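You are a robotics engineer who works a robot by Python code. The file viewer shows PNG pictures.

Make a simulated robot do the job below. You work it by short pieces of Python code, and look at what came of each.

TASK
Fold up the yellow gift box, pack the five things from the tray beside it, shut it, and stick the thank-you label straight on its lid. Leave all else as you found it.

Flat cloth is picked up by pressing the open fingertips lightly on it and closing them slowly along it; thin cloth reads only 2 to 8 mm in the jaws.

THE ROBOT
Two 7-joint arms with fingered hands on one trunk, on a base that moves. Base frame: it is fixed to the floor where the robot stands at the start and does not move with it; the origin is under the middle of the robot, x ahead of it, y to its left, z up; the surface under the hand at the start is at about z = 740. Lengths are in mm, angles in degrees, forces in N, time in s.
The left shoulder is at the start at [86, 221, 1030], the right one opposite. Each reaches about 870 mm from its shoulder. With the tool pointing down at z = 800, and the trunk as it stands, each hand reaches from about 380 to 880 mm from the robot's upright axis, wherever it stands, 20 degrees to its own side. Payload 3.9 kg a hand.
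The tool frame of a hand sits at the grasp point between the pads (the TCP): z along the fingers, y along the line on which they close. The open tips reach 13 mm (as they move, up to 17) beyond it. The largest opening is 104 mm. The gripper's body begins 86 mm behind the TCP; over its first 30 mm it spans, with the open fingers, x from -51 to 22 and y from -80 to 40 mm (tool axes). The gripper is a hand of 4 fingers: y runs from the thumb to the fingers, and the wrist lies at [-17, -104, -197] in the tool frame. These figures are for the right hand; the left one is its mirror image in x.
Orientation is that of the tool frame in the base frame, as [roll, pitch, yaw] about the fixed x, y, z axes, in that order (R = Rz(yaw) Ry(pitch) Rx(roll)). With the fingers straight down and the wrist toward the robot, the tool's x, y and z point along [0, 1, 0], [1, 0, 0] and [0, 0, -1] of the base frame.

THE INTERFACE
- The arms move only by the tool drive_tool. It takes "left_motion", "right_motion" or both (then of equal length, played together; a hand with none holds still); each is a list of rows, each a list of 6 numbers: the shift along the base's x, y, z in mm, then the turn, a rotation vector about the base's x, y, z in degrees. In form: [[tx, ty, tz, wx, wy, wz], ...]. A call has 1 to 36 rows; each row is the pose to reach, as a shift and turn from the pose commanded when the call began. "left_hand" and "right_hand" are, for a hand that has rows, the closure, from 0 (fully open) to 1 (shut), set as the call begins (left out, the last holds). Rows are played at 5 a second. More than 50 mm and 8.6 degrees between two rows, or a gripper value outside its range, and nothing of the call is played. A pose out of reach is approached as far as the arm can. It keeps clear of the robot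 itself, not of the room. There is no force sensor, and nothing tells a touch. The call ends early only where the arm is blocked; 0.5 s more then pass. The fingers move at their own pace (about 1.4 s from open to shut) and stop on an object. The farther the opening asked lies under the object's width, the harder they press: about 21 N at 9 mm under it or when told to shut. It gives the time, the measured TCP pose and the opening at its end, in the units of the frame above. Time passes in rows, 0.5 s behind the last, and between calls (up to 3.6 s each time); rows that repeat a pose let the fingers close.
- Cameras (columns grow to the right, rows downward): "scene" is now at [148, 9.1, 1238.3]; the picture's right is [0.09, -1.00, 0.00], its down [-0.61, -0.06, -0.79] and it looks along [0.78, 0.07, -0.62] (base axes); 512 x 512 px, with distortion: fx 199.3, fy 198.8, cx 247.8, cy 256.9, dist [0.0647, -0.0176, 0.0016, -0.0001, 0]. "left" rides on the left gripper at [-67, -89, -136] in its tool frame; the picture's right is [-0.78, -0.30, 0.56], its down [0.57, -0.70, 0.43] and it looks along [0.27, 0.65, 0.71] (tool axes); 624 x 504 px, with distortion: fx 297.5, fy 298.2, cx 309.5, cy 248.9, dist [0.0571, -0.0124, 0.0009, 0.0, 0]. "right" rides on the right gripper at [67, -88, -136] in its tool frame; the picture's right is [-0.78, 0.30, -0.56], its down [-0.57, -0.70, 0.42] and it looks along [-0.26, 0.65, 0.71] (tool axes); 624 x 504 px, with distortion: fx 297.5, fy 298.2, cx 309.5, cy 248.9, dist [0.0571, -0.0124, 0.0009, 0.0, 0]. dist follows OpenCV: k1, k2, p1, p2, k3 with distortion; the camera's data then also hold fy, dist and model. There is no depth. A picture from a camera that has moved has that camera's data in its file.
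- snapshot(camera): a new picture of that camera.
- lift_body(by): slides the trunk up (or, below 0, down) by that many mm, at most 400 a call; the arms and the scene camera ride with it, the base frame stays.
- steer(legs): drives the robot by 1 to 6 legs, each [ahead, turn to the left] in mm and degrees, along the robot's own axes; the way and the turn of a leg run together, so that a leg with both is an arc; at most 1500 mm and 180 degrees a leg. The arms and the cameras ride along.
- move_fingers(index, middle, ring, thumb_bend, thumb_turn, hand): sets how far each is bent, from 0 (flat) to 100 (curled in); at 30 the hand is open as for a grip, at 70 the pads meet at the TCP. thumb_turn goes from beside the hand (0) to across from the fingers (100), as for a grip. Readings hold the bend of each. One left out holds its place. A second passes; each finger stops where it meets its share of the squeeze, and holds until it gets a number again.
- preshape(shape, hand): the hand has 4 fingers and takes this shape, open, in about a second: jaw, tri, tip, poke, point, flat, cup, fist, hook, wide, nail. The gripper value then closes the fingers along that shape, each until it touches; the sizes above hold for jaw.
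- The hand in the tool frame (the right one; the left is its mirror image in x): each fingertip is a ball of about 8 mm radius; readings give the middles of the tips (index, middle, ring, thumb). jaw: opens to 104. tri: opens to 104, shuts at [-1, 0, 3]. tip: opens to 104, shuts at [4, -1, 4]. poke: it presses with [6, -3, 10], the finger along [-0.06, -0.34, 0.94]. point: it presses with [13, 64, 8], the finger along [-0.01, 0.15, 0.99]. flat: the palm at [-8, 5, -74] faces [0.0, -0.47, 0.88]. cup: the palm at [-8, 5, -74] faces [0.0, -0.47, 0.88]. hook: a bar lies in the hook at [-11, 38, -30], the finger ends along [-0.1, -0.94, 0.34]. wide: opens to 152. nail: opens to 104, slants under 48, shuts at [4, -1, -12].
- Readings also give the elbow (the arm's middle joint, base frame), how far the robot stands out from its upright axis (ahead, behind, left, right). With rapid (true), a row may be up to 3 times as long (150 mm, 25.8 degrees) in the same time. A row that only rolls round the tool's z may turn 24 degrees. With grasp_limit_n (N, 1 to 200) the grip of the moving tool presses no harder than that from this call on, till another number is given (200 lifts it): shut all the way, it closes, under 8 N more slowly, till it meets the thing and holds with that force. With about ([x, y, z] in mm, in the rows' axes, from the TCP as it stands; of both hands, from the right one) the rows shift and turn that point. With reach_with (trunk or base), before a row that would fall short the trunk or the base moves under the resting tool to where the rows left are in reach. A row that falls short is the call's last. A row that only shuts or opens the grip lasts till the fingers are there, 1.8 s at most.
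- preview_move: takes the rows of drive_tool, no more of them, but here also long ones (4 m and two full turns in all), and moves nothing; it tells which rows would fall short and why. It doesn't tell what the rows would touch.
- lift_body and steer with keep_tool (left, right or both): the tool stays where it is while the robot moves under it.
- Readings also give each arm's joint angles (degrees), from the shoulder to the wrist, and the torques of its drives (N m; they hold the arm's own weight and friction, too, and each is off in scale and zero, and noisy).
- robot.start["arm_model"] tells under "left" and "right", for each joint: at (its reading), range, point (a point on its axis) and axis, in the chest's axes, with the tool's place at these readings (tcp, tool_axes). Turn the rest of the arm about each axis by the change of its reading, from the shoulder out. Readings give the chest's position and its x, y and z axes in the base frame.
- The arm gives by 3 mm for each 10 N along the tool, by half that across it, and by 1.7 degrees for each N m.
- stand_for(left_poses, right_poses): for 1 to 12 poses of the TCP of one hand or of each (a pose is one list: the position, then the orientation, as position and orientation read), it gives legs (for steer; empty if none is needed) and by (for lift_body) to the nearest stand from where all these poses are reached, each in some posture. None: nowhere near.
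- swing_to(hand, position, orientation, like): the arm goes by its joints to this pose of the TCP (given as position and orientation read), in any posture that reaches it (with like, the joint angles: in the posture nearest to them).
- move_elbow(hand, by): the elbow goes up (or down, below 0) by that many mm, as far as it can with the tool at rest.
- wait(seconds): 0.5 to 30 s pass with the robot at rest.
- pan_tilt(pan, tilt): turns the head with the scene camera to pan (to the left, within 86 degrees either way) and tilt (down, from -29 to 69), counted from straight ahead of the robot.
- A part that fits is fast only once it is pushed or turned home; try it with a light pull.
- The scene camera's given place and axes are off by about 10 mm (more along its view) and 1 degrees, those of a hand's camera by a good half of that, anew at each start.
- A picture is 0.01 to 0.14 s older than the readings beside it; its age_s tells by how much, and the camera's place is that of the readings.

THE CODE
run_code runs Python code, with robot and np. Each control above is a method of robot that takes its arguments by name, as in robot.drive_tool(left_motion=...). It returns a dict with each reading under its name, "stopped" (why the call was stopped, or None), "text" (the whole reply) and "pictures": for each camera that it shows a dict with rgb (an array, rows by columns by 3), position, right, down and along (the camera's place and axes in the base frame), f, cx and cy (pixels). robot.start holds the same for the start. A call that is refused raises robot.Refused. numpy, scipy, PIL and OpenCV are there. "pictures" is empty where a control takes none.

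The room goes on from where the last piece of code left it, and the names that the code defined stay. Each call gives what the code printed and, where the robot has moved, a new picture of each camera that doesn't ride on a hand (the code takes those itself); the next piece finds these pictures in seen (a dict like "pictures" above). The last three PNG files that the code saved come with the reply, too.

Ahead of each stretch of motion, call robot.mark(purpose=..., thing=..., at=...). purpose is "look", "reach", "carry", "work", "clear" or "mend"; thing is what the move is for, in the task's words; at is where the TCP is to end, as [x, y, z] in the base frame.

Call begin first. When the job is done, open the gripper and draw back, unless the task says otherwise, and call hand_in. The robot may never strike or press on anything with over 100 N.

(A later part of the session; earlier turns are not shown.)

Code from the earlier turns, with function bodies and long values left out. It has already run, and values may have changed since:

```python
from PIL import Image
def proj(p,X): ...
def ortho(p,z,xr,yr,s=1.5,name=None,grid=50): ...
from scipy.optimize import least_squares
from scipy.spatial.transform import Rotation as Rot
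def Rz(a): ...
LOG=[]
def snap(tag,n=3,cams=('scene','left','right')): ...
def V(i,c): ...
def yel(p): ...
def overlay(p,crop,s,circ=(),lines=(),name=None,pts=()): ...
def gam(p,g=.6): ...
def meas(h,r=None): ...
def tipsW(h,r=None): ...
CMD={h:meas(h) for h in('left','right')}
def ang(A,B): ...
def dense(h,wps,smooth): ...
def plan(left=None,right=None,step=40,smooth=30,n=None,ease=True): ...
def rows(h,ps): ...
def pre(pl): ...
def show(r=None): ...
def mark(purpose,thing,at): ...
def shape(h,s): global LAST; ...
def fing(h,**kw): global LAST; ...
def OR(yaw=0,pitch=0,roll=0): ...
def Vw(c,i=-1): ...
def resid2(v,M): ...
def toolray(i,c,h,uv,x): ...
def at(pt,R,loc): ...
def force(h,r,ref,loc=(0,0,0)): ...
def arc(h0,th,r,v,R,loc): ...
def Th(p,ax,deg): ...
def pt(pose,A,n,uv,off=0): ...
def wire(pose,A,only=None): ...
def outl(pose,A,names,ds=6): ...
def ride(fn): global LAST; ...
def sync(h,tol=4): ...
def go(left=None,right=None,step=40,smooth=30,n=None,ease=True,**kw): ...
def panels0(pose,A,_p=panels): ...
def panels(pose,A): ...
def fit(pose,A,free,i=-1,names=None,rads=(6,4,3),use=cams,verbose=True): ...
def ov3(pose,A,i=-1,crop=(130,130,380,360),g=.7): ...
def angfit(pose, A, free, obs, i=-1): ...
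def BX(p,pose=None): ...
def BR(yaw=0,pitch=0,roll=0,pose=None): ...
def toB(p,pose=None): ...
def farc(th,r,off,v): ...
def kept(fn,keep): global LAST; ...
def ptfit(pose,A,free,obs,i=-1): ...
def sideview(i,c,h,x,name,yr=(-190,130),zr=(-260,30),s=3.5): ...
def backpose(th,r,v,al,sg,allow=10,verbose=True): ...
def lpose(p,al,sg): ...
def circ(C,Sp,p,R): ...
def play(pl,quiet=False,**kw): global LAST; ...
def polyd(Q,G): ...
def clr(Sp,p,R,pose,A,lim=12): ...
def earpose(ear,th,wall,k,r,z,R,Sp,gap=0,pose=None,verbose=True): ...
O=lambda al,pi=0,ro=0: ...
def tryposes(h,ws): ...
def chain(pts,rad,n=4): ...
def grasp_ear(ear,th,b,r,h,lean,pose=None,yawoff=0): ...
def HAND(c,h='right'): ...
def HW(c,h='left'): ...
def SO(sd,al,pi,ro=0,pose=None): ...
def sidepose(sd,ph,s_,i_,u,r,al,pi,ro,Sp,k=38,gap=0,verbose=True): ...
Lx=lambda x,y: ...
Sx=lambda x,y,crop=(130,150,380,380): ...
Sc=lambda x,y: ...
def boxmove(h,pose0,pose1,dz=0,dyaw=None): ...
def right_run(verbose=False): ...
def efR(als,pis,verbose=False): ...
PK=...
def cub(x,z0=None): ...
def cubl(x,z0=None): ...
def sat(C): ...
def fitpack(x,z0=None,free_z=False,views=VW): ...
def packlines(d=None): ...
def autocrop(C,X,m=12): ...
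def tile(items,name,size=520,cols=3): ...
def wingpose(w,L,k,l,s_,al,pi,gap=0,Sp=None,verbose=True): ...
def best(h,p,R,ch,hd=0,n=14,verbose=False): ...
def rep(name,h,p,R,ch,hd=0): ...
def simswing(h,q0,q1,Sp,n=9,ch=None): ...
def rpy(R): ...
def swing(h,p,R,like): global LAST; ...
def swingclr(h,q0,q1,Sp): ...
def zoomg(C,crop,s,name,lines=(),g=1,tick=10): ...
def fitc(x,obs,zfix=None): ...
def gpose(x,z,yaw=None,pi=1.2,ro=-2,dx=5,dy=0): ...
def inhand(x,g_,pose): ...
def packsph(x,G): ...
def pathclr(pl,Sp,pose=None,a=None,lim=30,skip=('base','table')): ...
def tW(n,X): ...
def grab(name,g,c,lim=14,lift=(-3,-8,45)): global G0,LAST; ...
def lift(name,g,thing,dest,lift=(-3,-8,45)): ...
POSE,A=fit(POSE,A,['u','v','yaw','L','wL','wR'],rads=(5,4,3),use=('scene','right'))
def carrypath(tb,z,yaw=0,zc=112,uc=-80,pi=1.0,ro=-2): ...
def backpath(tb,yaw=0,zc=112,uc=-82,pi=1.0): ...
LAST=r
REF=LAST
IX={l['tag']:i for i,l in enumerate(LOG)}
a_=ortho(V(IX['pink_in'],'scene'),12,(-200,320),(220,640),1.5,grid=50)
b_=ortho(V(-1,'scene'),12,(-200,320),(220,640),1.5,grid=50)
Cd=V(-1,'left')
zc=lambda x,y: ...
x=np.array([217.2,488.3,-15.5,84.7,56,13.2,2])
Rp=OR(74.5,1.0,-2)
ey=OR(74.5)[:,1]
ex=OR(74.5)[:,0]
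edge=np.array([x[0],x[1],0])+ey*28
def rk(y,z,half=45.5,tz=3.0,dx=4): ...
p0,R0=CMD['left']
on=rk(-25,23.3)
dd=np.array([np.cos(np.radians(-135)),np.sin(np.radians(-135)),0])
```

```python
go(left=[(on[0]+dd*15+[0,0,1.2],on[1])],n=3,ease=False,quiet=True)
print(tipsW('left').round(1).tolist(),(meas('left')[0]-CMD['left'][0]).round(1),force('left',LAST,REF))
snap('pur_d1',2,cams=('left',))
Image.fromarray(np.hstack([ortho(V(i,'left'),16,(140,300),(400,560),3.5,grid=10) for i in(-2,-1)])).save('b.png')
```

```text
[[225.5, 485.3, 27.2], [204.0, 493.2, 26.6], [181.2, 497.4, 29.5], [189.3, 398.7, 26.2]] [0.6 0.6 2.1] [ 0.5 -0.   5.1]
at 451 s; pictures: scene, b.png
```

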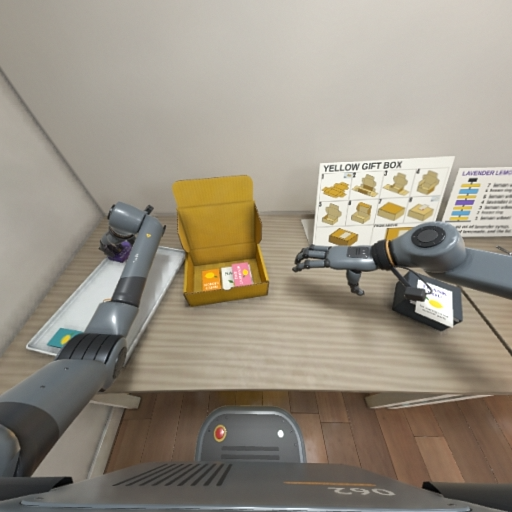

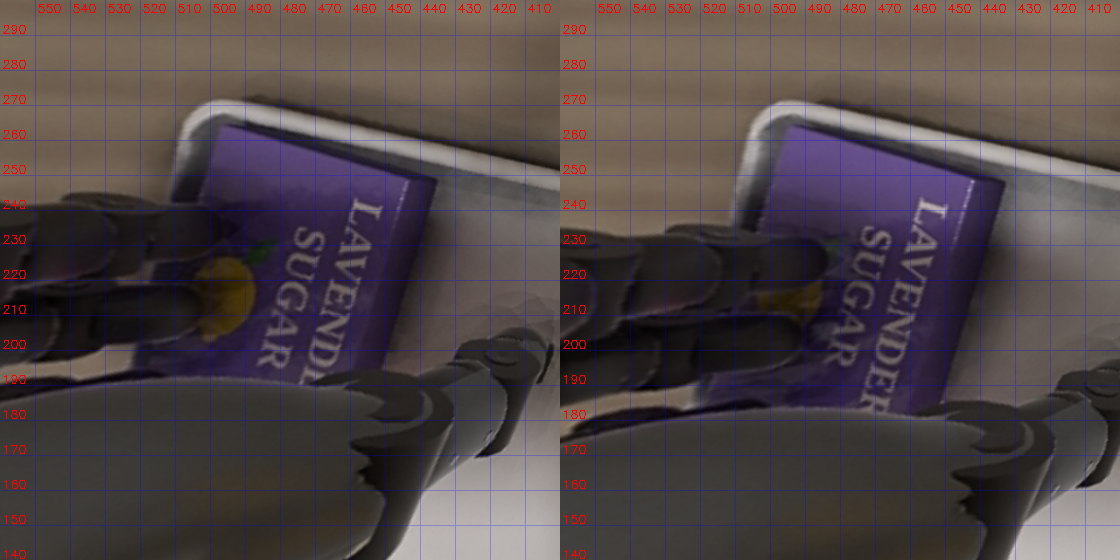

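```python
Cd=V(-1,'left')
c1=np.array([264,494.5,0]);yw=-16.3;Rp=OR(90+yw,1.0,-1);ey=OR(90+yw)[:,1];ex=OR(90+yw)[:,0]
edge=c1+ex*42.35
def rk(y,z,half=45.5,tz=3.0,dx=14): return (edge+ey*(y-half)-ex*dx+[0,0,z+tz],Rp)
go(left=[rk(-6,27.5),rk(3.5,26),rk(3.8,23.2)],n=5,smooth=2,ease=False,quiet=True)
T=tipsW('left');print(T.round(1).tolist(),((T-edge)@ey).round(1),(meas('left')[0]-CMD['left'][0]).round(1),force('left',LAST,REF))
snap('pur_gr',2,cams=('left',))
Image.fromarray(np.hstack([ortho(V(i,'left'),16,(140,300),(400,560),3.5,grid=10) for i in(-2,-1)])).save('b.png')
overlay(gam(V(-1,'left'),.7),(220,190,400,370),5,circ=[(t,8) for t in T],name='c.png')
```

```text
[[249.0, 504.3, 24.9], [227.1, 509.3, 23.8], [205.0, 517.1, 28.0], [211.5, 418.3, 24.4]] [  5.2   3.8   5.1 -87.9] [-0.4  0.9  1.4] [-2.1 -1.8  4.4]
at 452 s; pictures: scene, b.png, c.png
```

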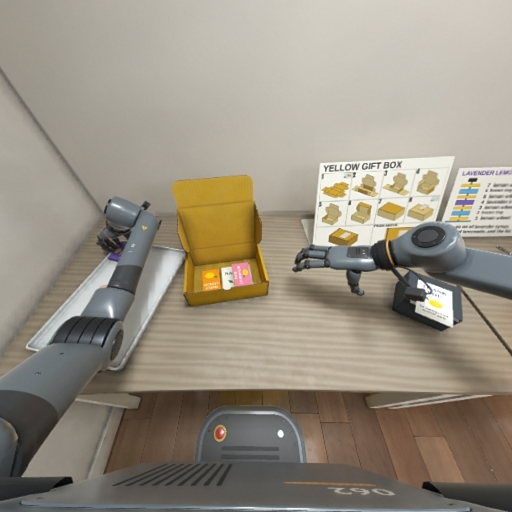

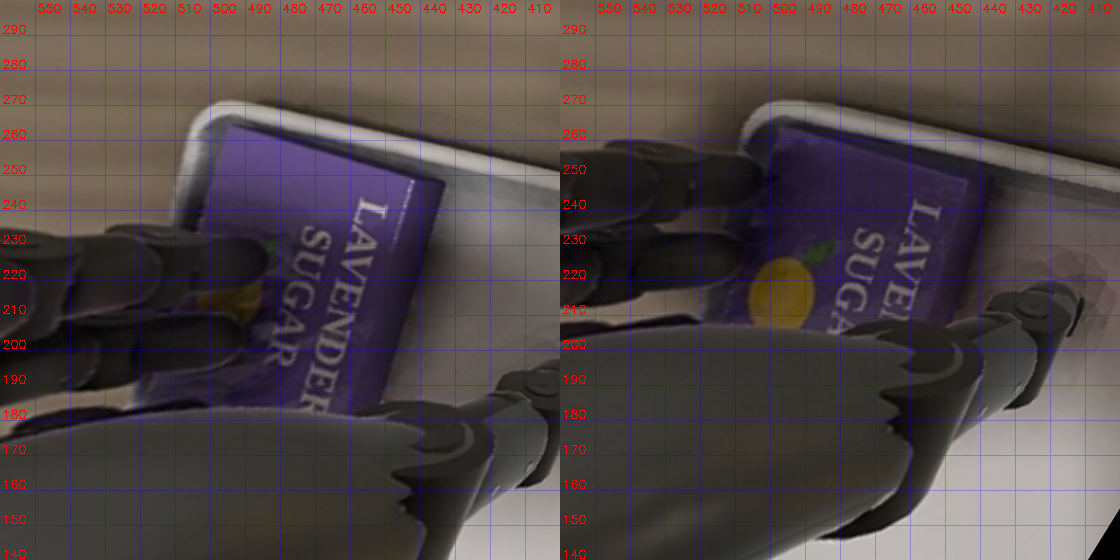

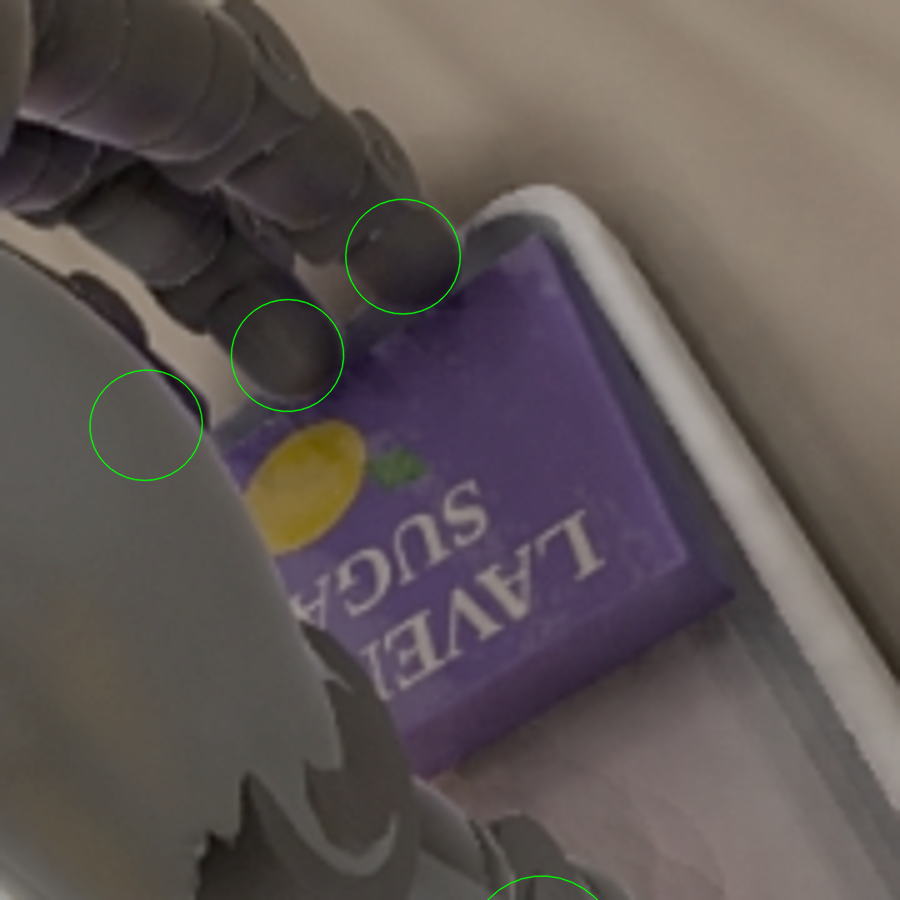

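```python
go(left=[rk(-3,23.3),rk(-9,22.5),rk(-19,21,dx=10)],n=5,smooth=2,ease=False,quiet=True)
T=tipsW('left');print(T.round(1).tolist(),((T-edge)@ey).round(1),(meas('left')[0]-CMD['left'][0]).round(1),force('left',LAST,REF))
snap('pur_d2',2,cams=('left','scene'))
Image.fromarray(np.hstack([ortho(V(i,'left'),16,(140,300),(400,560),3.5,grid=10) for i in(-2,-1)])).save('b.png')
overlay(gam(V(-1,'left'),.7),(220,170,400,370),5,circ=[(t,8) for t in T],name='c.png')
```

```text
[[239.0, 482.7, 24.8], [217.9, 491.5, 23.8], [195.6, 496.9, 27.6], [202.0, 398.1, 23.6]] [ -18.4  -15.8  -16.9 -110. ] [0.4 1.4 3.1] [1.1 0.4 5. ]
at 453 s; pictures: scene, b.png, c.png
```

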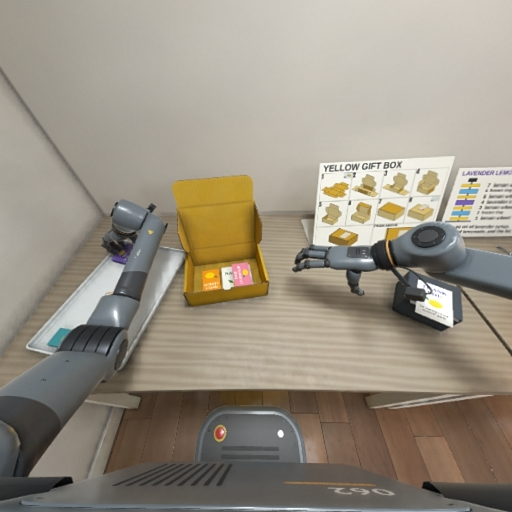

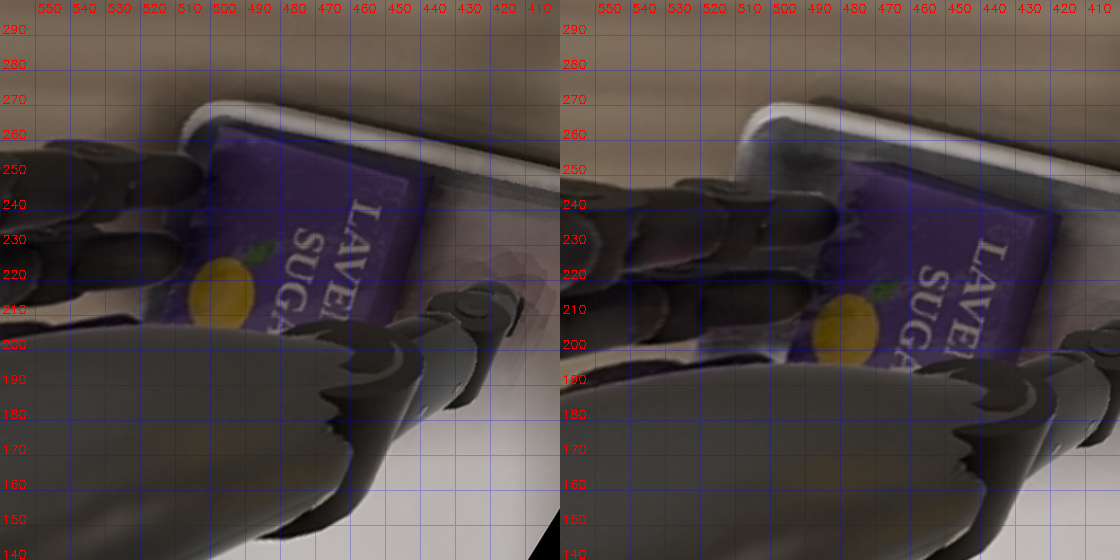

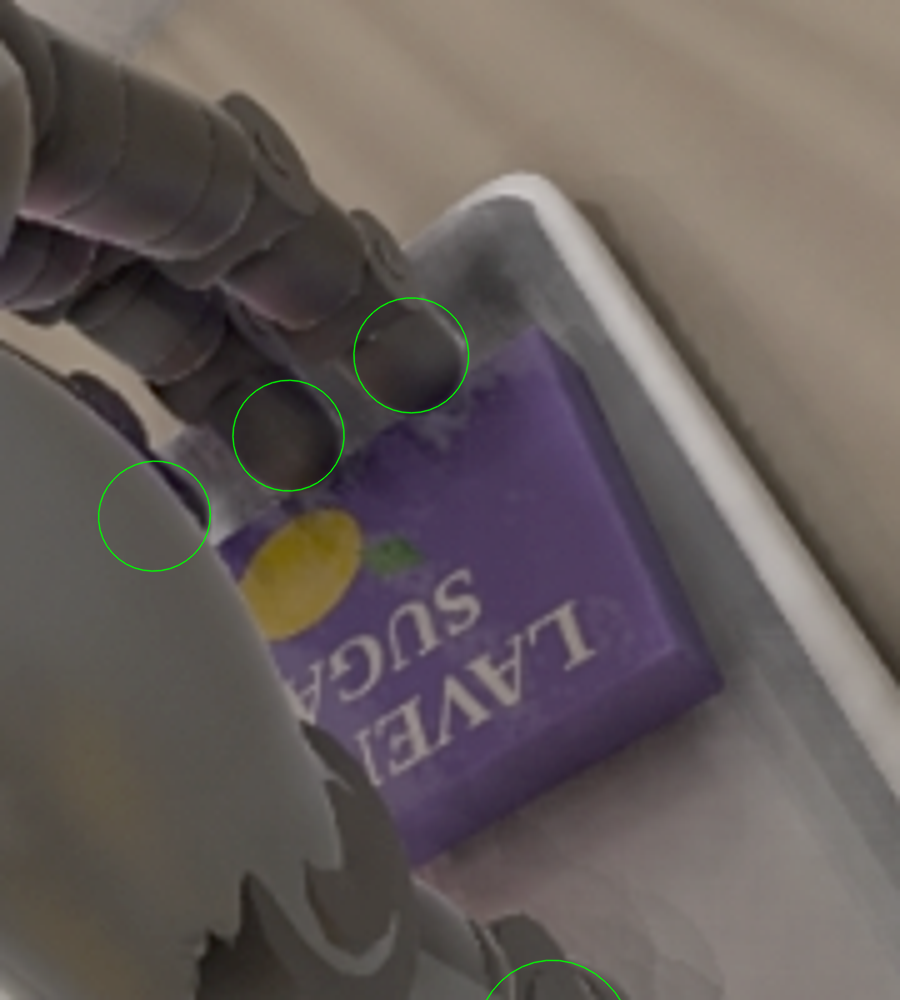

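```python
def trayT(pose,f):
    cn=np.array([270,509,0.]);th=9.1*f;d=np.array([17.5,71,0])*f
    return (Rz(th)@(pose[0]-cn)+cn+d,Rz(th)@pose[1])
c0=rk(-5,13.8,dx=6)
wp=[rk(-10.5,23,dx=8),rk(-9.5,13.8,dx=6),c0,trayT(c0,.5),trayT(c0,1.0)]
mark('mend','tray, back to its place',wp[-1][0])
go(left=wp,step=11,smooth=3,ease=False)
snap('tray_back',2,cams=('left','scene'))
Image.fromarray(np.hstack([ortho(V(i,'left'),15,(150,310),(450,610),3.5,grid=10) for i in(IX['pur_above'],-1)])).save('b.png')
Image.fromarray(np.hstack([ortho(V(i,'scene'),12,(-200,320),(220,640),1.4,grid=50) for i in(IX['pink_in'],-1)])).save('a.png')
```

```text
t=455.8 stop=None
 left: p=[242.2 519.   17.2] err=[ 0.7 -0.2  0.4] [ 0.   0.1 -0.1] w=74.9 bend=[41.0, 40.0, 41.0, 42.0, 99.0] elbow=[-122.  315.  232.]
    tips=[[259.4, 561.8, 14.3], [237.2, 567.2, 13.4], [214.4, 569.1, 17.3], [236.0, 472.4, 14.3]]
    q=[47.2, 22.8, 1.7, 35.5, -17.7, -76.4, 82.5] tq=[22.54, 6.81, -0.33, 8.31, -1.0, 0.12, 0.33]
 right: p=[   8.9 -186.7  118.6] err=[ 3.   0.1 -0.2] [-0.1  0.  -0.1] w=152.0 bend=[14.0, 16.0, 13.0, 0.0, 96.0] elbow=[-303. -489.  414.]
    tips=[[26.4, -108.3, 146.3], [50.4, -117.1, 146.5], [74.2, -128.7, 150.6], [-24.7, -264.5, 117.9]]
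    q=[36.5, 96.0, -62.8, 115.3, -40.9, 32.3, 104.8] tq=[8.99, 9.26, 8.74, 0.46, 1.0, -0.12, 0.05]
at 456 s; pictures: scene, b.png, a.png
```

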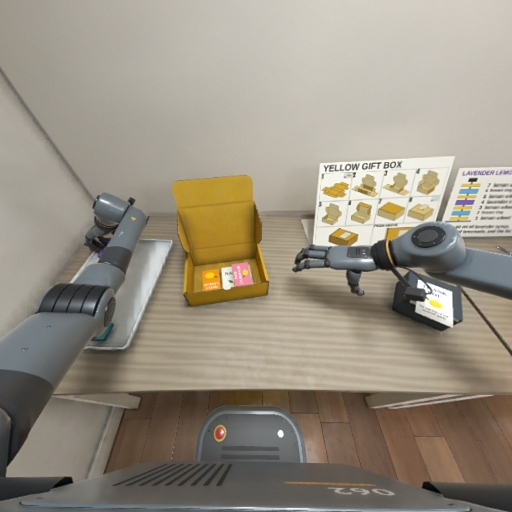

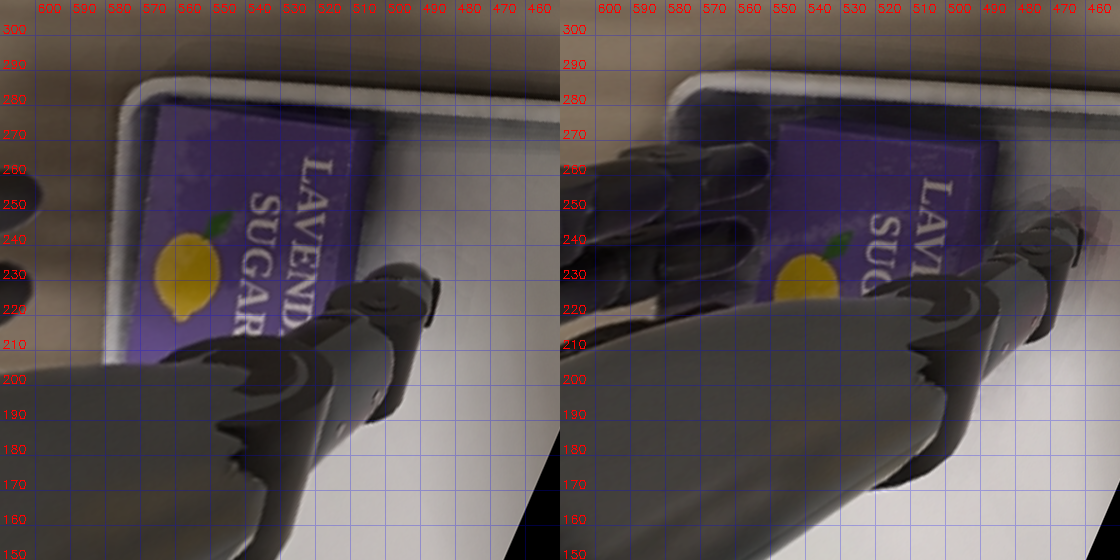

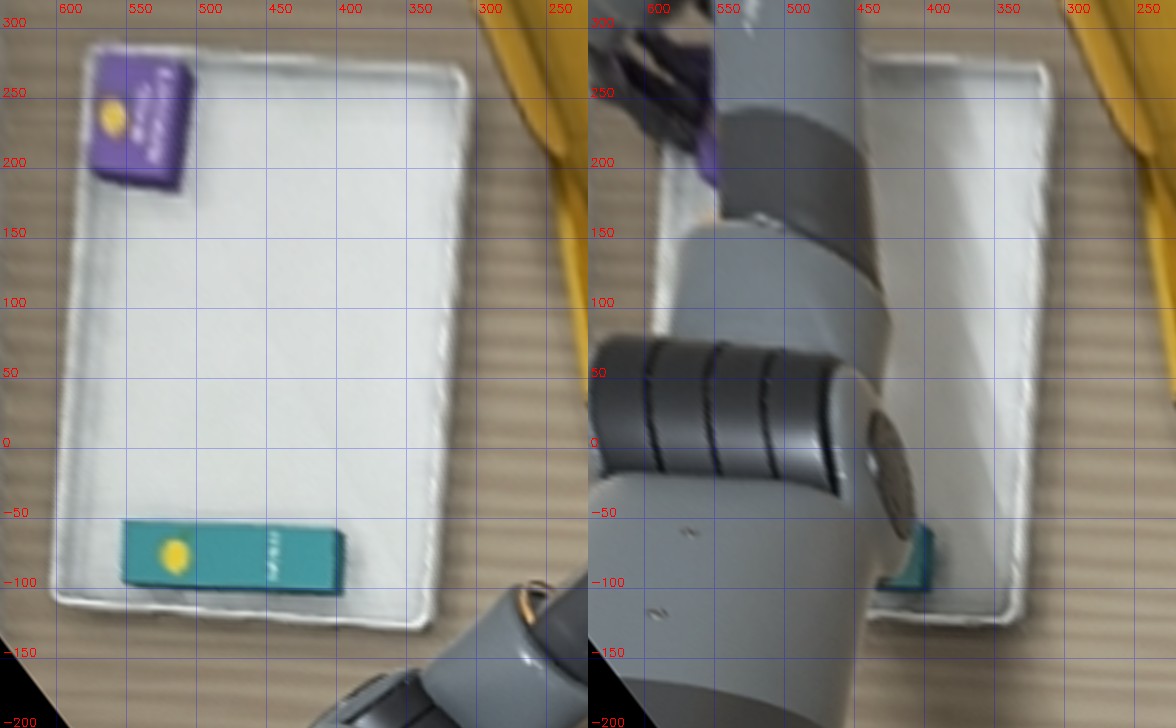

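```python
PK['purple_z']=np.array([228.7,525.2,-7.5,84.7,56,15,2])
p0,R0=CMD['left']
mark('reach','purple pack (lavender sugar)',p0)
r=robot.drive_tool(left_motion=rows('left',[(p0+[-4,-1,.5],R0)]),left_hand=.85,grasp_limit_n=14);LAST=r;CMD['left']=(p0+[-4,-1,.5],R0);G0=meas('left');T=tipsW('left');print(T.round(1).tolist(),((T[:3]-T[3])@G0[1][:,1]-16).round(1))
g=CMD['left']
za=lift('purple',g,'purple pack (lavender sugar)',BX((0,22,28)),(-12,-18,45))
POSE,A=fit(POSE,A,['u','v','yaw','L','wL','wR'],rads=(5,4,3),use=('scene','right'))
print(((packsph(PK['purple_z'],G0)[:,:3]).mean(0)).round(1),G0[0])
# packs in the box, box frame
Cs=V(-1,'scene')
def orthoB(C,z,s=4,ur=(-90,90),vr=(-130,130),name=None):
    D=dict(C);Rb=Rz(POSE[2]);D['position']=toB(C['position'])
    for k in('right','down','along'):D[k]=np.array(C[k])@Rb
    return ortho(D,z,ur,vr,s,name=name,grid=20)
orthoB(Cs,18,name='b.png');
```

```text
[[251.8, 546.9, 14.5], [231.6, 550.9, 14.0], [209.8, 552.7, 17.6], [233.8, 481.0, 14.9]] [51.6 53.  52.1]
up gap [51.6 51.8 52.1]
{'u': 92.6, 'v': 86.5, 'yaw': 8.9, 'L': -2.9, 'wL': 91.5, 'wR': 86.7} {'scene': 385, 'right': 251} med 0.21
[10.4  7.2  8.8] [237.95979389 516.62184918  18.31924124]
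at 458 s; pictures: scene, a.png, b.png
```

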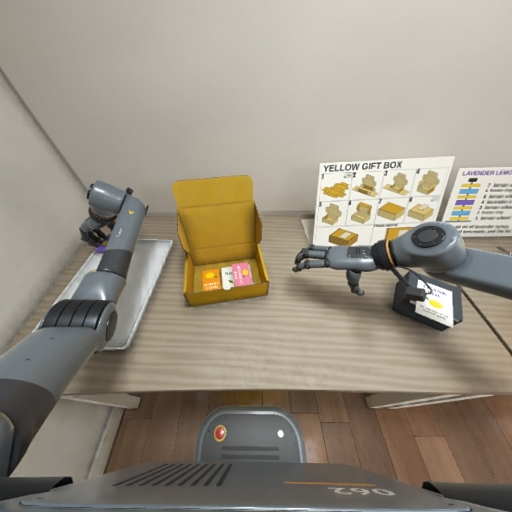

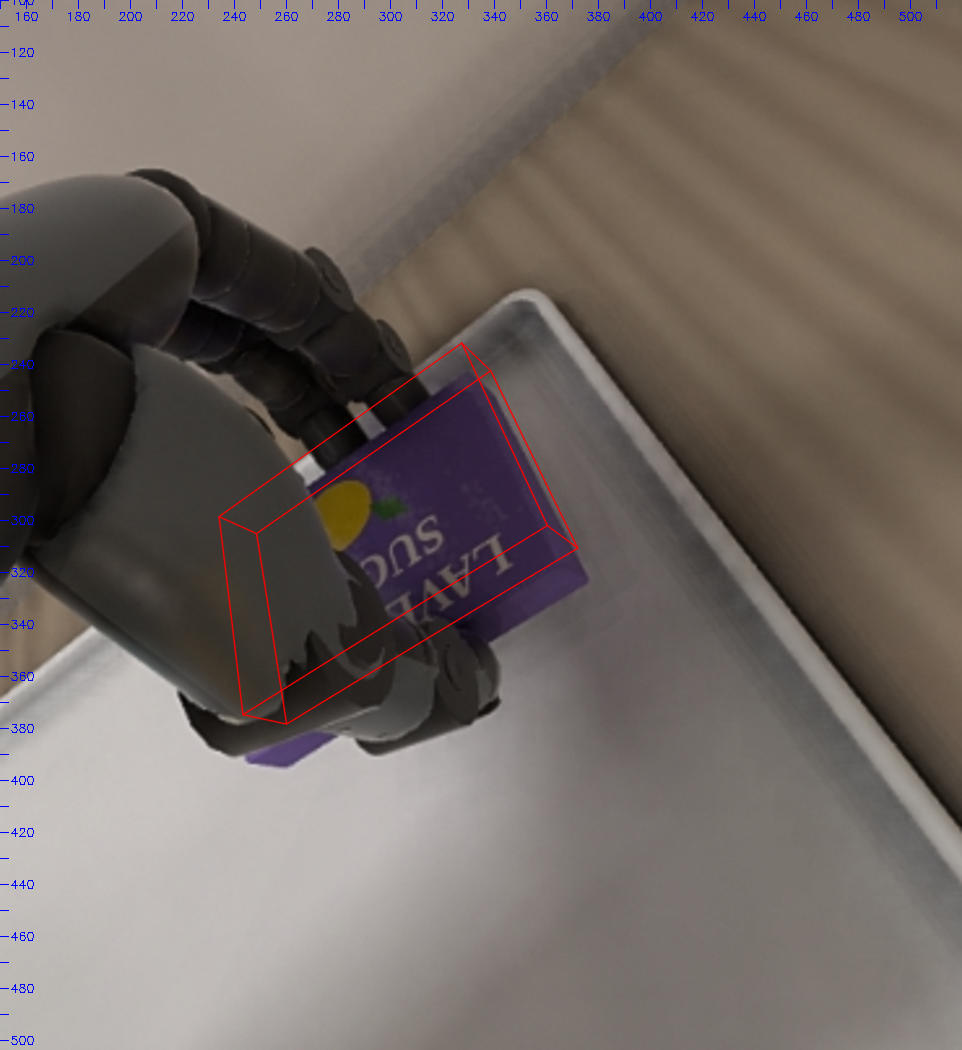

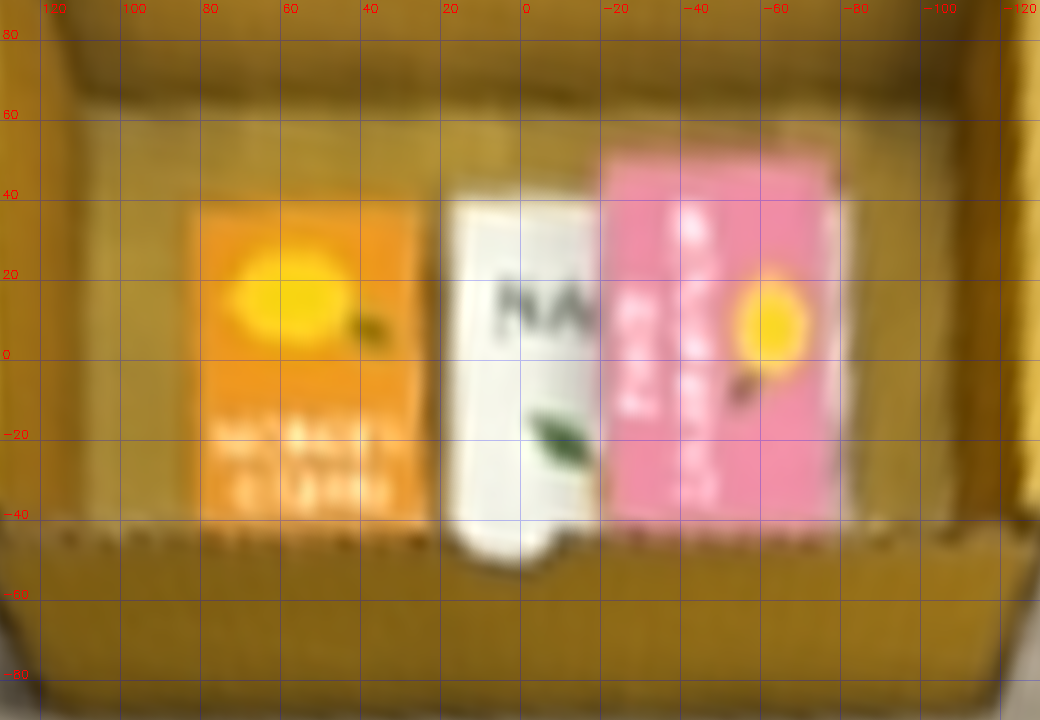

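```python
tb=(0,23)
wp=[(np.array([110,400,95.]),OR(35,1,-1))]+carrypath(tb,27.3,ro=-1,zc=114,uc=-68)
Sp=np.r_[HAND(.48,'left'),packsph(PK['purple_z'],G0)-[0,7,0,0]]
pl=plan(left=wp,step=42,smooth=30);c=pathclr(pl['left'],Sp);t=pre(pl);print(len(pl['left']),c,t[:30])
if min(v[0] for v in c.values())>8 and t.startswith('every'):
    play(pl)
    snap('pur_in',2)
    overlay(V(-1,'left'),(0,0,624,504),1.8,lines=wire(POSE,A),name='a.png')
    Image.fromarray(np.hstack([ortho(V(i,'scene'),z,(-150,-30),(320,620),3,grid=20) for i,z in((-1,15),)])).save('b.png')
    Image.fromarray(np.vstack([ortho(V(IX[i],'left'),z,(-150,-30),(320,620),3,grid=20) for i,z in(('mid',14),('napk_above',14))])).save('c.png')
```

```text
21 {'F': (15.7, 72, 13), 'oL': (14.9, 81, 14), 'sL': (13.1, 78, 13), 'iL': (13.9, 78, 13), 'eFL': (19.2, 78, 13), 'wL': (25.5, 17, 14), 'B': (23.7, 17, 20), 'L': (24.5, 17, 19)} every row is in reach
left fin
t=463.3 stop=None
 left: p=[ 88.4 107.7  28.7] err=[-0.6 -1.4  1.4] [-0.2 -0.   0.2] w=49.3 bend=[51.0, 51.0, 52.0, 52.0, 100.0] elbow=[-292.  291.  108.]
    tips=[[121.3, 103.0, 24.9], [118.3, 123.5, 24.8], [114.1, 144.5, 28.6], [53.1, 101.6, 25.4]]
    q=[9.6, 14.3, -35.6, 111.4, -10.8, -84.5, 50.0] tq=[9.59, 0.72, 0.87, 7.15, -0.59, 0.16, 0.33]
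 right: p=[   8.8 -186.4  118.8] err=[3.  0.3 0. ] [-0.1  0.  -0.1] w=152.0 bend=[14.0, 16.0, 13.0, 0.0, 96.0] elbow=[-303. -489.  414.]
    tips=[[26.3, -108.1, 146.5], [50.3, -116.9, 146.7], [74.2, -128.5, 150.8], [-24.8, -264.3, 118.1]]
    q=[36.5, 96.1, -62.8, 115.3, -40.9, 32.3, 104.8] tq=[8.66, 8.45, 8.7, 0.57, 1.02, -0.19, 0.11]
at 463 s; pictures: scene, a.png, b.png, c.png
```

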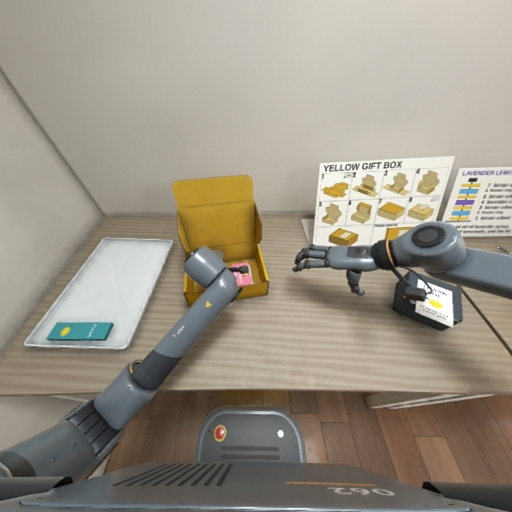

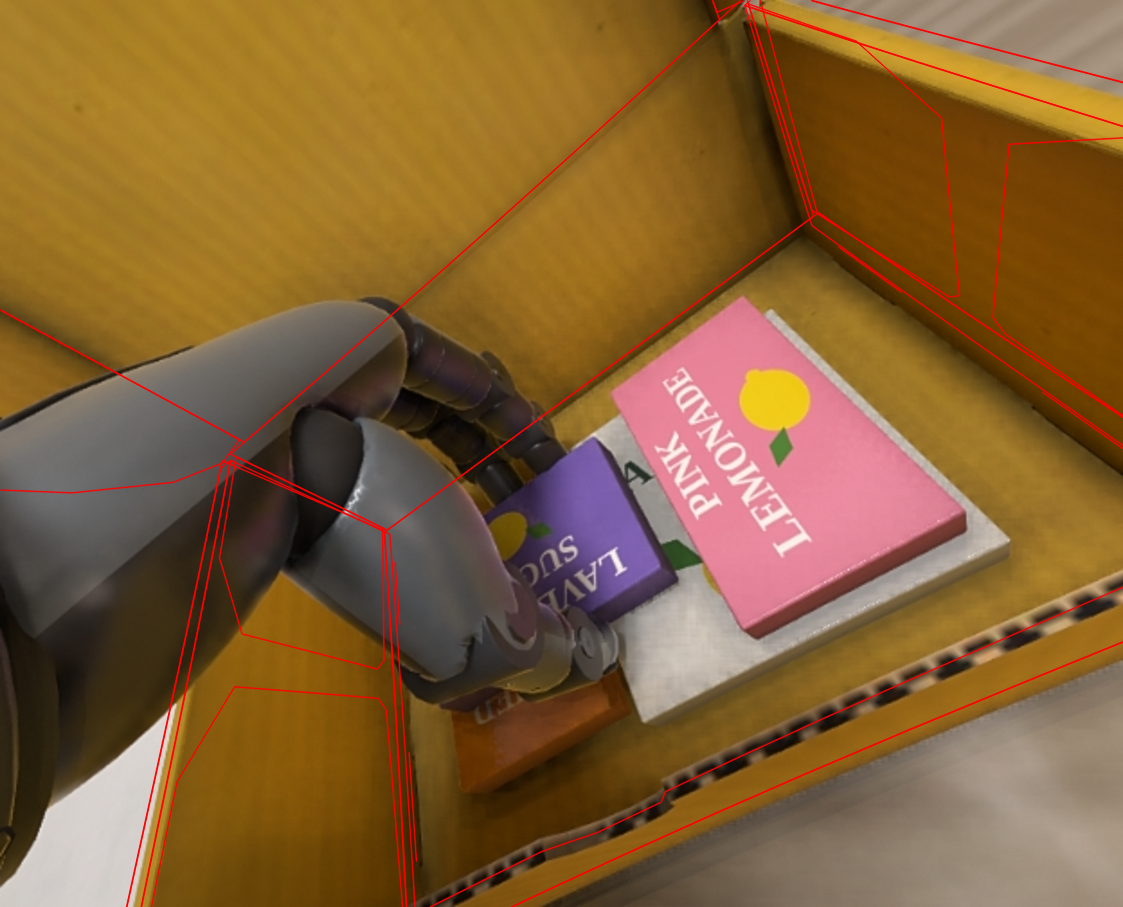

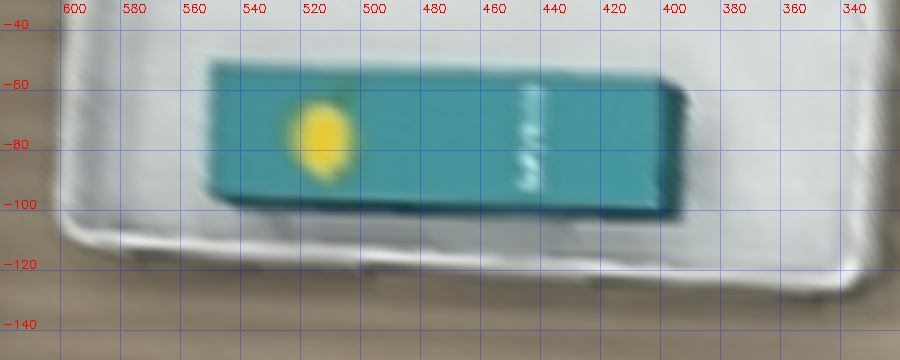

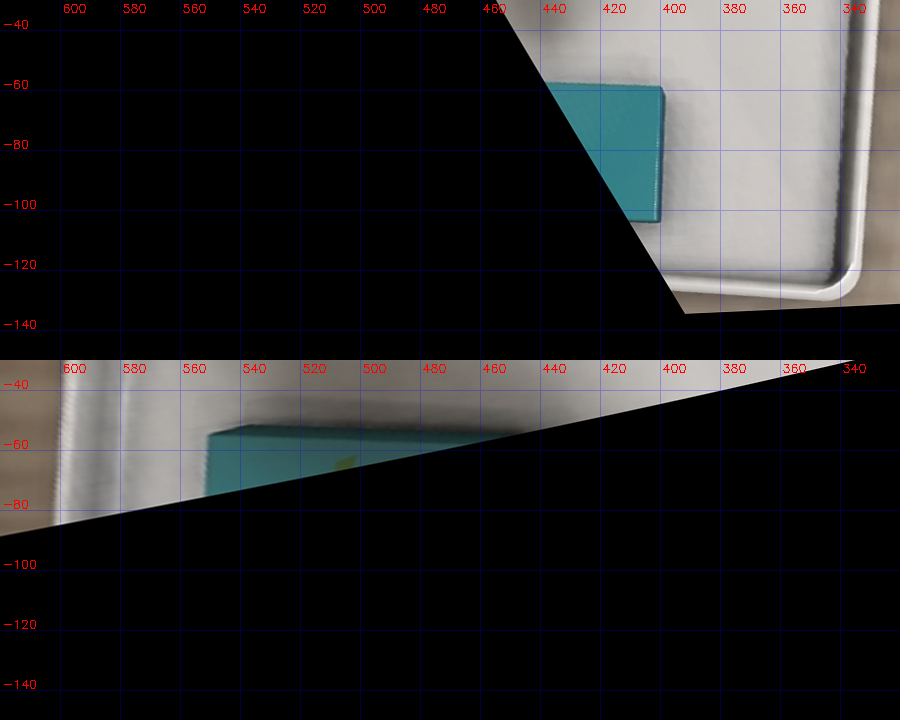

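```python
PK['straws_z']=np.array([-76.3,476,-1.8,45,150,13,2.5]);x=PK['straws_z']
Rs=OR(x[2],1.0,-2);ey=OR(x[2])[:,1];ex=OR(x[2])[:,0];edge=np.array([x[0],x[1],0])-ey*22.5
def rs(y,z,half=42,tz=3.3,dx=7): return (edge+ey*(y+half)-ex*dx+[0,0,z+tz],Rs)   # y: thumb centre from near edge
ab=rs(-6.5,48)
wp=backpath(tb,uc=-68,zc=114)+[(ab[0]+[10,-55,35],Rs),ab]
pl=plan(left=wp,step=42,smooth=30);c=pathclr(pl['left'],HW(.55,'left'));t=pre(plan(left=wp+[rs(3,13)],step=42));print(len(pl['left']),c,t[:300])
if min(v[0] for v in c.values())>8 and t.startswith('every'):
    mark('clear','purple pack (lavender sugar)',wp[1][0])
    r=robot.drive_tool(left_motion=[[0,0,0,0,0,0]],left_hand=.55);LAST=r;print(r['left_width'])
    mark('reach','straws',rs(3,13)[0])
    play(pl)
    snap('st_above',3)
    p,R=meas('left');print(((tipsW('left')-p)@R).round(1))
    za=zoomg(V(-1,'left'),(180,180,520,504),3,'a.png',lines=cubl(x[:6],x[6]))
    Image.fromarray(ortho(V(-1,'left'),15,(-150,-30),(380,570),5,grid=10)).save('c.png')
    orthoB(V(-1,'scene'),24,name='b.png')
```

```text
15 {'B': (21.6, 18, 0), 'L': (21.7, 17, 0), 'F': (19.4, 51, 3), 'wL': (22.1, 17, 5), 'sL': (15.8, 25, 5), 'iL': (16.5, 25, 5), 'oL': (18.2, 12, 6), 'eFL': (24.0, 25, 5)} every row is in reach
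left fingertips at the last pose, as now bent (base frame): [[412.0, 703.0, 754.0], [410.0, 724.0, 753.0], [407.0, 745.0, 757.0], [345.0, 706.0, 754.0]]
70.8
t=468.2 stop=None
 left: p=[-64.  469.1  51.7] err=[-0.5  0.5  0.4] [-0.1 -0.1 -0. ] w=70.9 bend=[44.0, 44.0, 44.0, 42.0, 99.0] elbow=[-468.  351.  134.]
    tips=[[-22.5, 456.8, 49.5], [-21.3, 478.6, 48.2], [-21.1, 500.4, 51.4], [-106.8, 470.9, 47.7]]
    q=[-23.9, 20.1, 28.9, 130.9, 43.5, -78.8, -12.8] tq=[2.37, 5.39, 3.24, 8.63, -0.43, 0.94, 0.38]
 right: p=[   9.  -186.3  118.7] err=[ 3.2  0.5 -0.1] [-0.1  0.  -0.1] w=152.0 bend=[14.0, 16.0, 13.0, 0.0, 96.0] elbow=[-303. -489.  414.]
    tips=[[26.5, -108.0, 146.4], [50.5, -116.8, 146.6], [74.4, -128.3, 150.7], [-24.5, -264.1, 118.0]]
    q=[36.5, 96.1, -62.8, 115.4, -40.9, 32.4, 104.9] tq=[9.25, 9.28, 8.8, 0.39, 0.9, -0.16, 0.1]
[[-10.9  41.8   3.4]
 [ 11.   42.3   3.9]
 [ 32.6  41.9  -0.1]
 [  0.5 -42.9   3.2]]
at 468 s; pictures: scene, a.png, c.png, b.png
```

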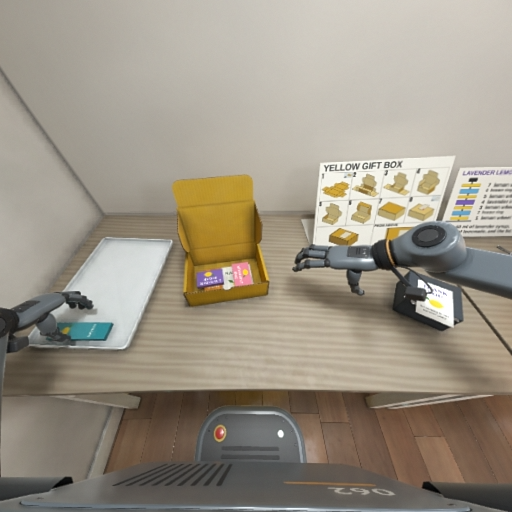

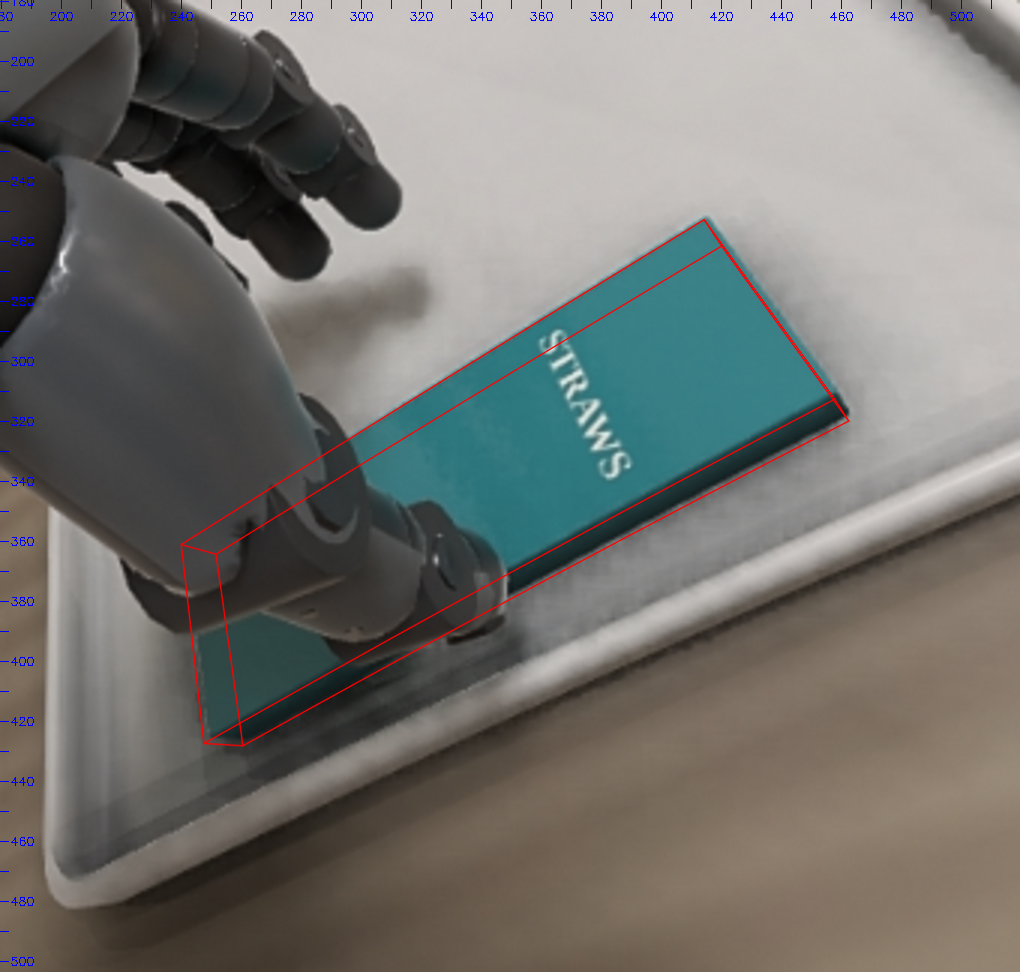

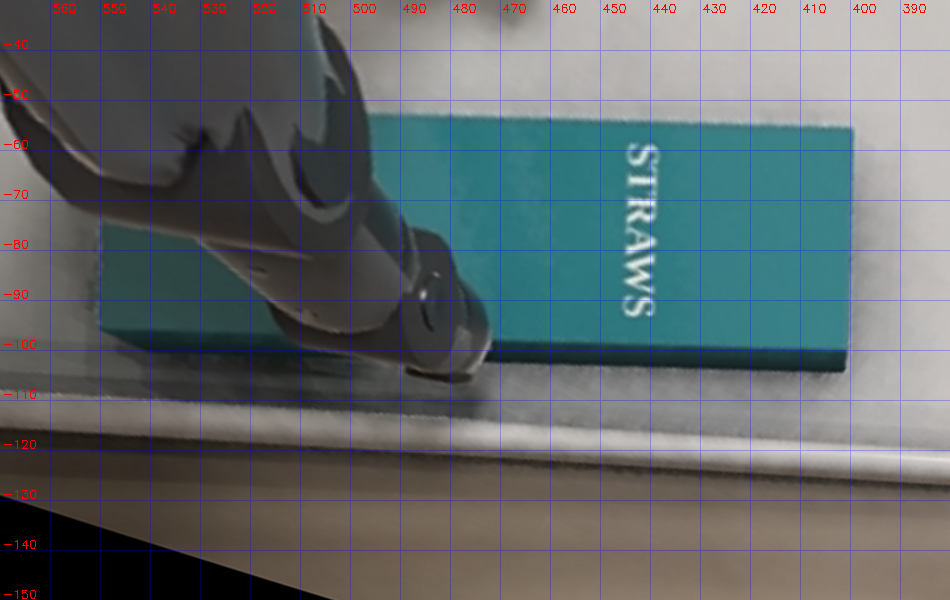

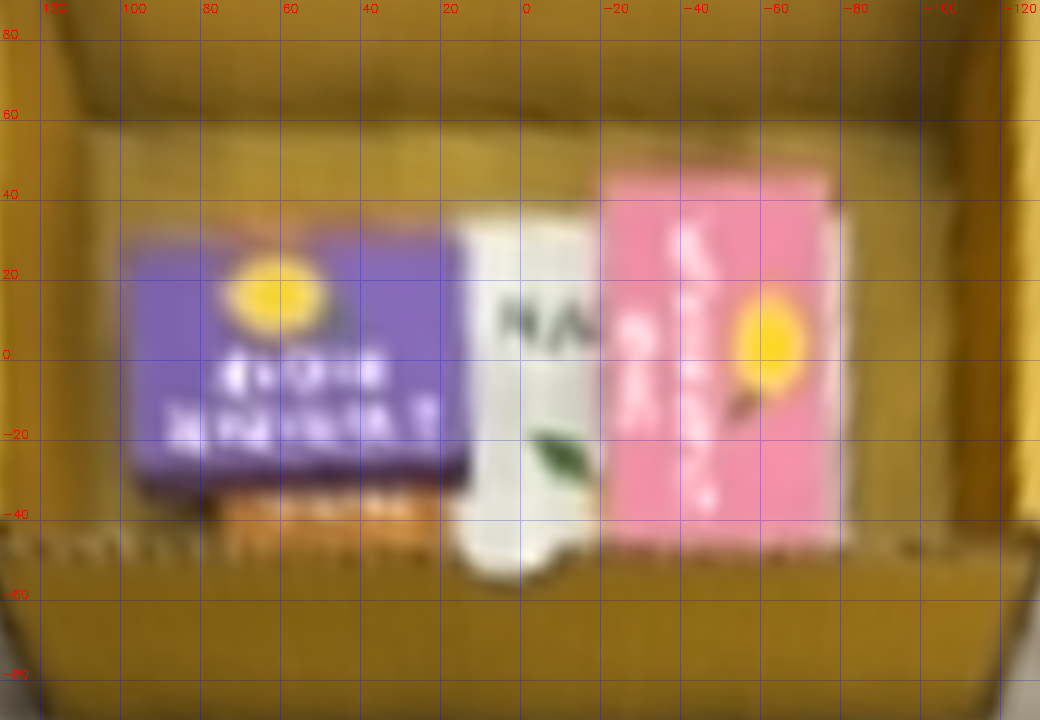

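```python
K=dict(half=43.4,tz=3.3)
go(left=[rs(-6.5,28,**K),rs(-5.5,21,**K),rs(-.5,15,**K),rs(3,12.6,**K)],step=11,smooth=3,ease=False,quiet=True)
print(tipsW('left').round(1).tolist(),(meas('left')[0]-CMD['left'][0]).round(1))
if tipsW('left')[3,2]<15:
    r=robot.drive_tool(left_motion=[[0,0,0,0,0,0]],left_hand=.9,grasp_limit_n=14);LAST=r;G0=meas('left');T=tipsW('left');print(T.round(1).tolist(),((T[:3]-T[3])@G0[1][:,1]-16).round(1))
    PK['straws_z'][:2]=(G0[0]+ex*7)[:2]
    g=CMD['left']
    za=lift('straws',g,'straws',BX((0,-7,42)),(3,-15,45))
```

```text
[[-11.8, 455.0, 15.2], [-11.7, 476.2, 13.7], [-10.4, 498.6, 17.2], [-97.7, 468.6, 14.3]] [-0.6 -1.   1.6]
[[-23.8, 457.0, 14.1], [-22.4, 477.2, 15.1], [-23.2, 498.4, 16.7], [-80.6, 468.0, 14.6]] [41.1 41.9 40.5]
up gap [39.7 39.7 38.9]
at 471 s; pictures: scene, a.png
```

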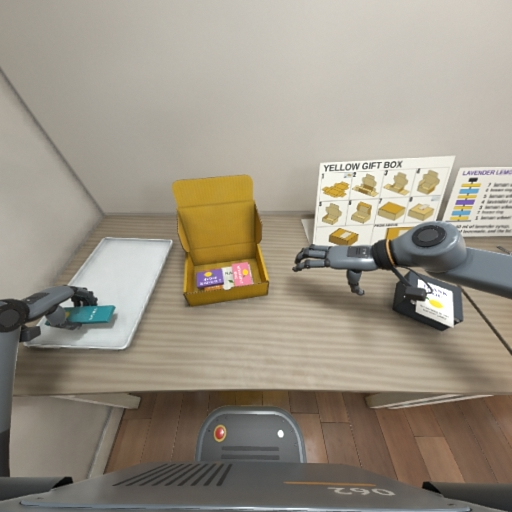

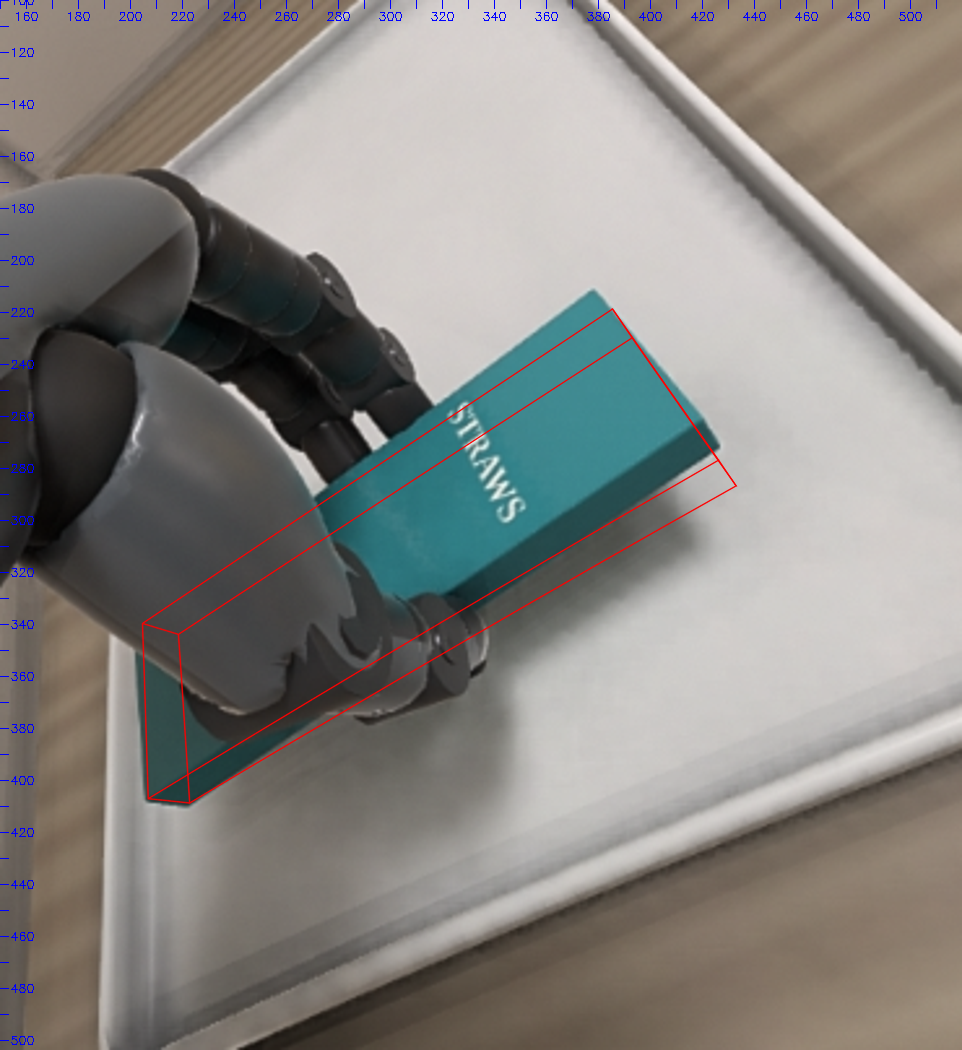

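```python
Cl=V(-1,'left');pm,Rm=meas('left')
def fitbox6(dim,obs,p0,R0):
    c=np.array([[a*dim[0]/2,b*dim[1]/2,z*dim[2]/2] for z in(-1,1) for a,b in((-1,-1),(1,-1),(1,1),(-1,1))])
    def f(y):
        X=c@(Rot.from_rotvec(y[3:]/57.3).as_matrix()@R0).T+p0+y[:3]
        return np.r_[np.concatenate([proj(C,X[k])[0]-q for C,k,q in obs]),y/8]
    s=least_squares(f,np.zeros(6));print(s.x.round(1),s.fun[:2*len(obs)].round(1));return p0+s.x[:3],Rot.from_rotvec(s.x[3:]/57.3).as_matrix()@R0,c
pc,Rc_s,cc=fitbox6((45,150,13),[(Cl,5,za(593,290)),(Cl,4,za(699,418)),(Cl,0,za(720,446)),(Cl,7,za(147,799)),(Cl,3,za(190,806))],pm+ex*7+[0,0,-8],Rz(-1.8))
print(((pc-pm)@Rm).round(1),(pc-pm).round(1))
```

```text
[ 3.2 -0.5  0.2 -0.1  3.   3.6] [-0.1 -0.1  0.2 -0.3 -0.1  0.4  0.1 -0.1 -0.1  0.1]
[6.8 3.1 7.6] [ 3.4  6.4 -7.8]
at 471 s; pictures: none, as the robot has not moved
```

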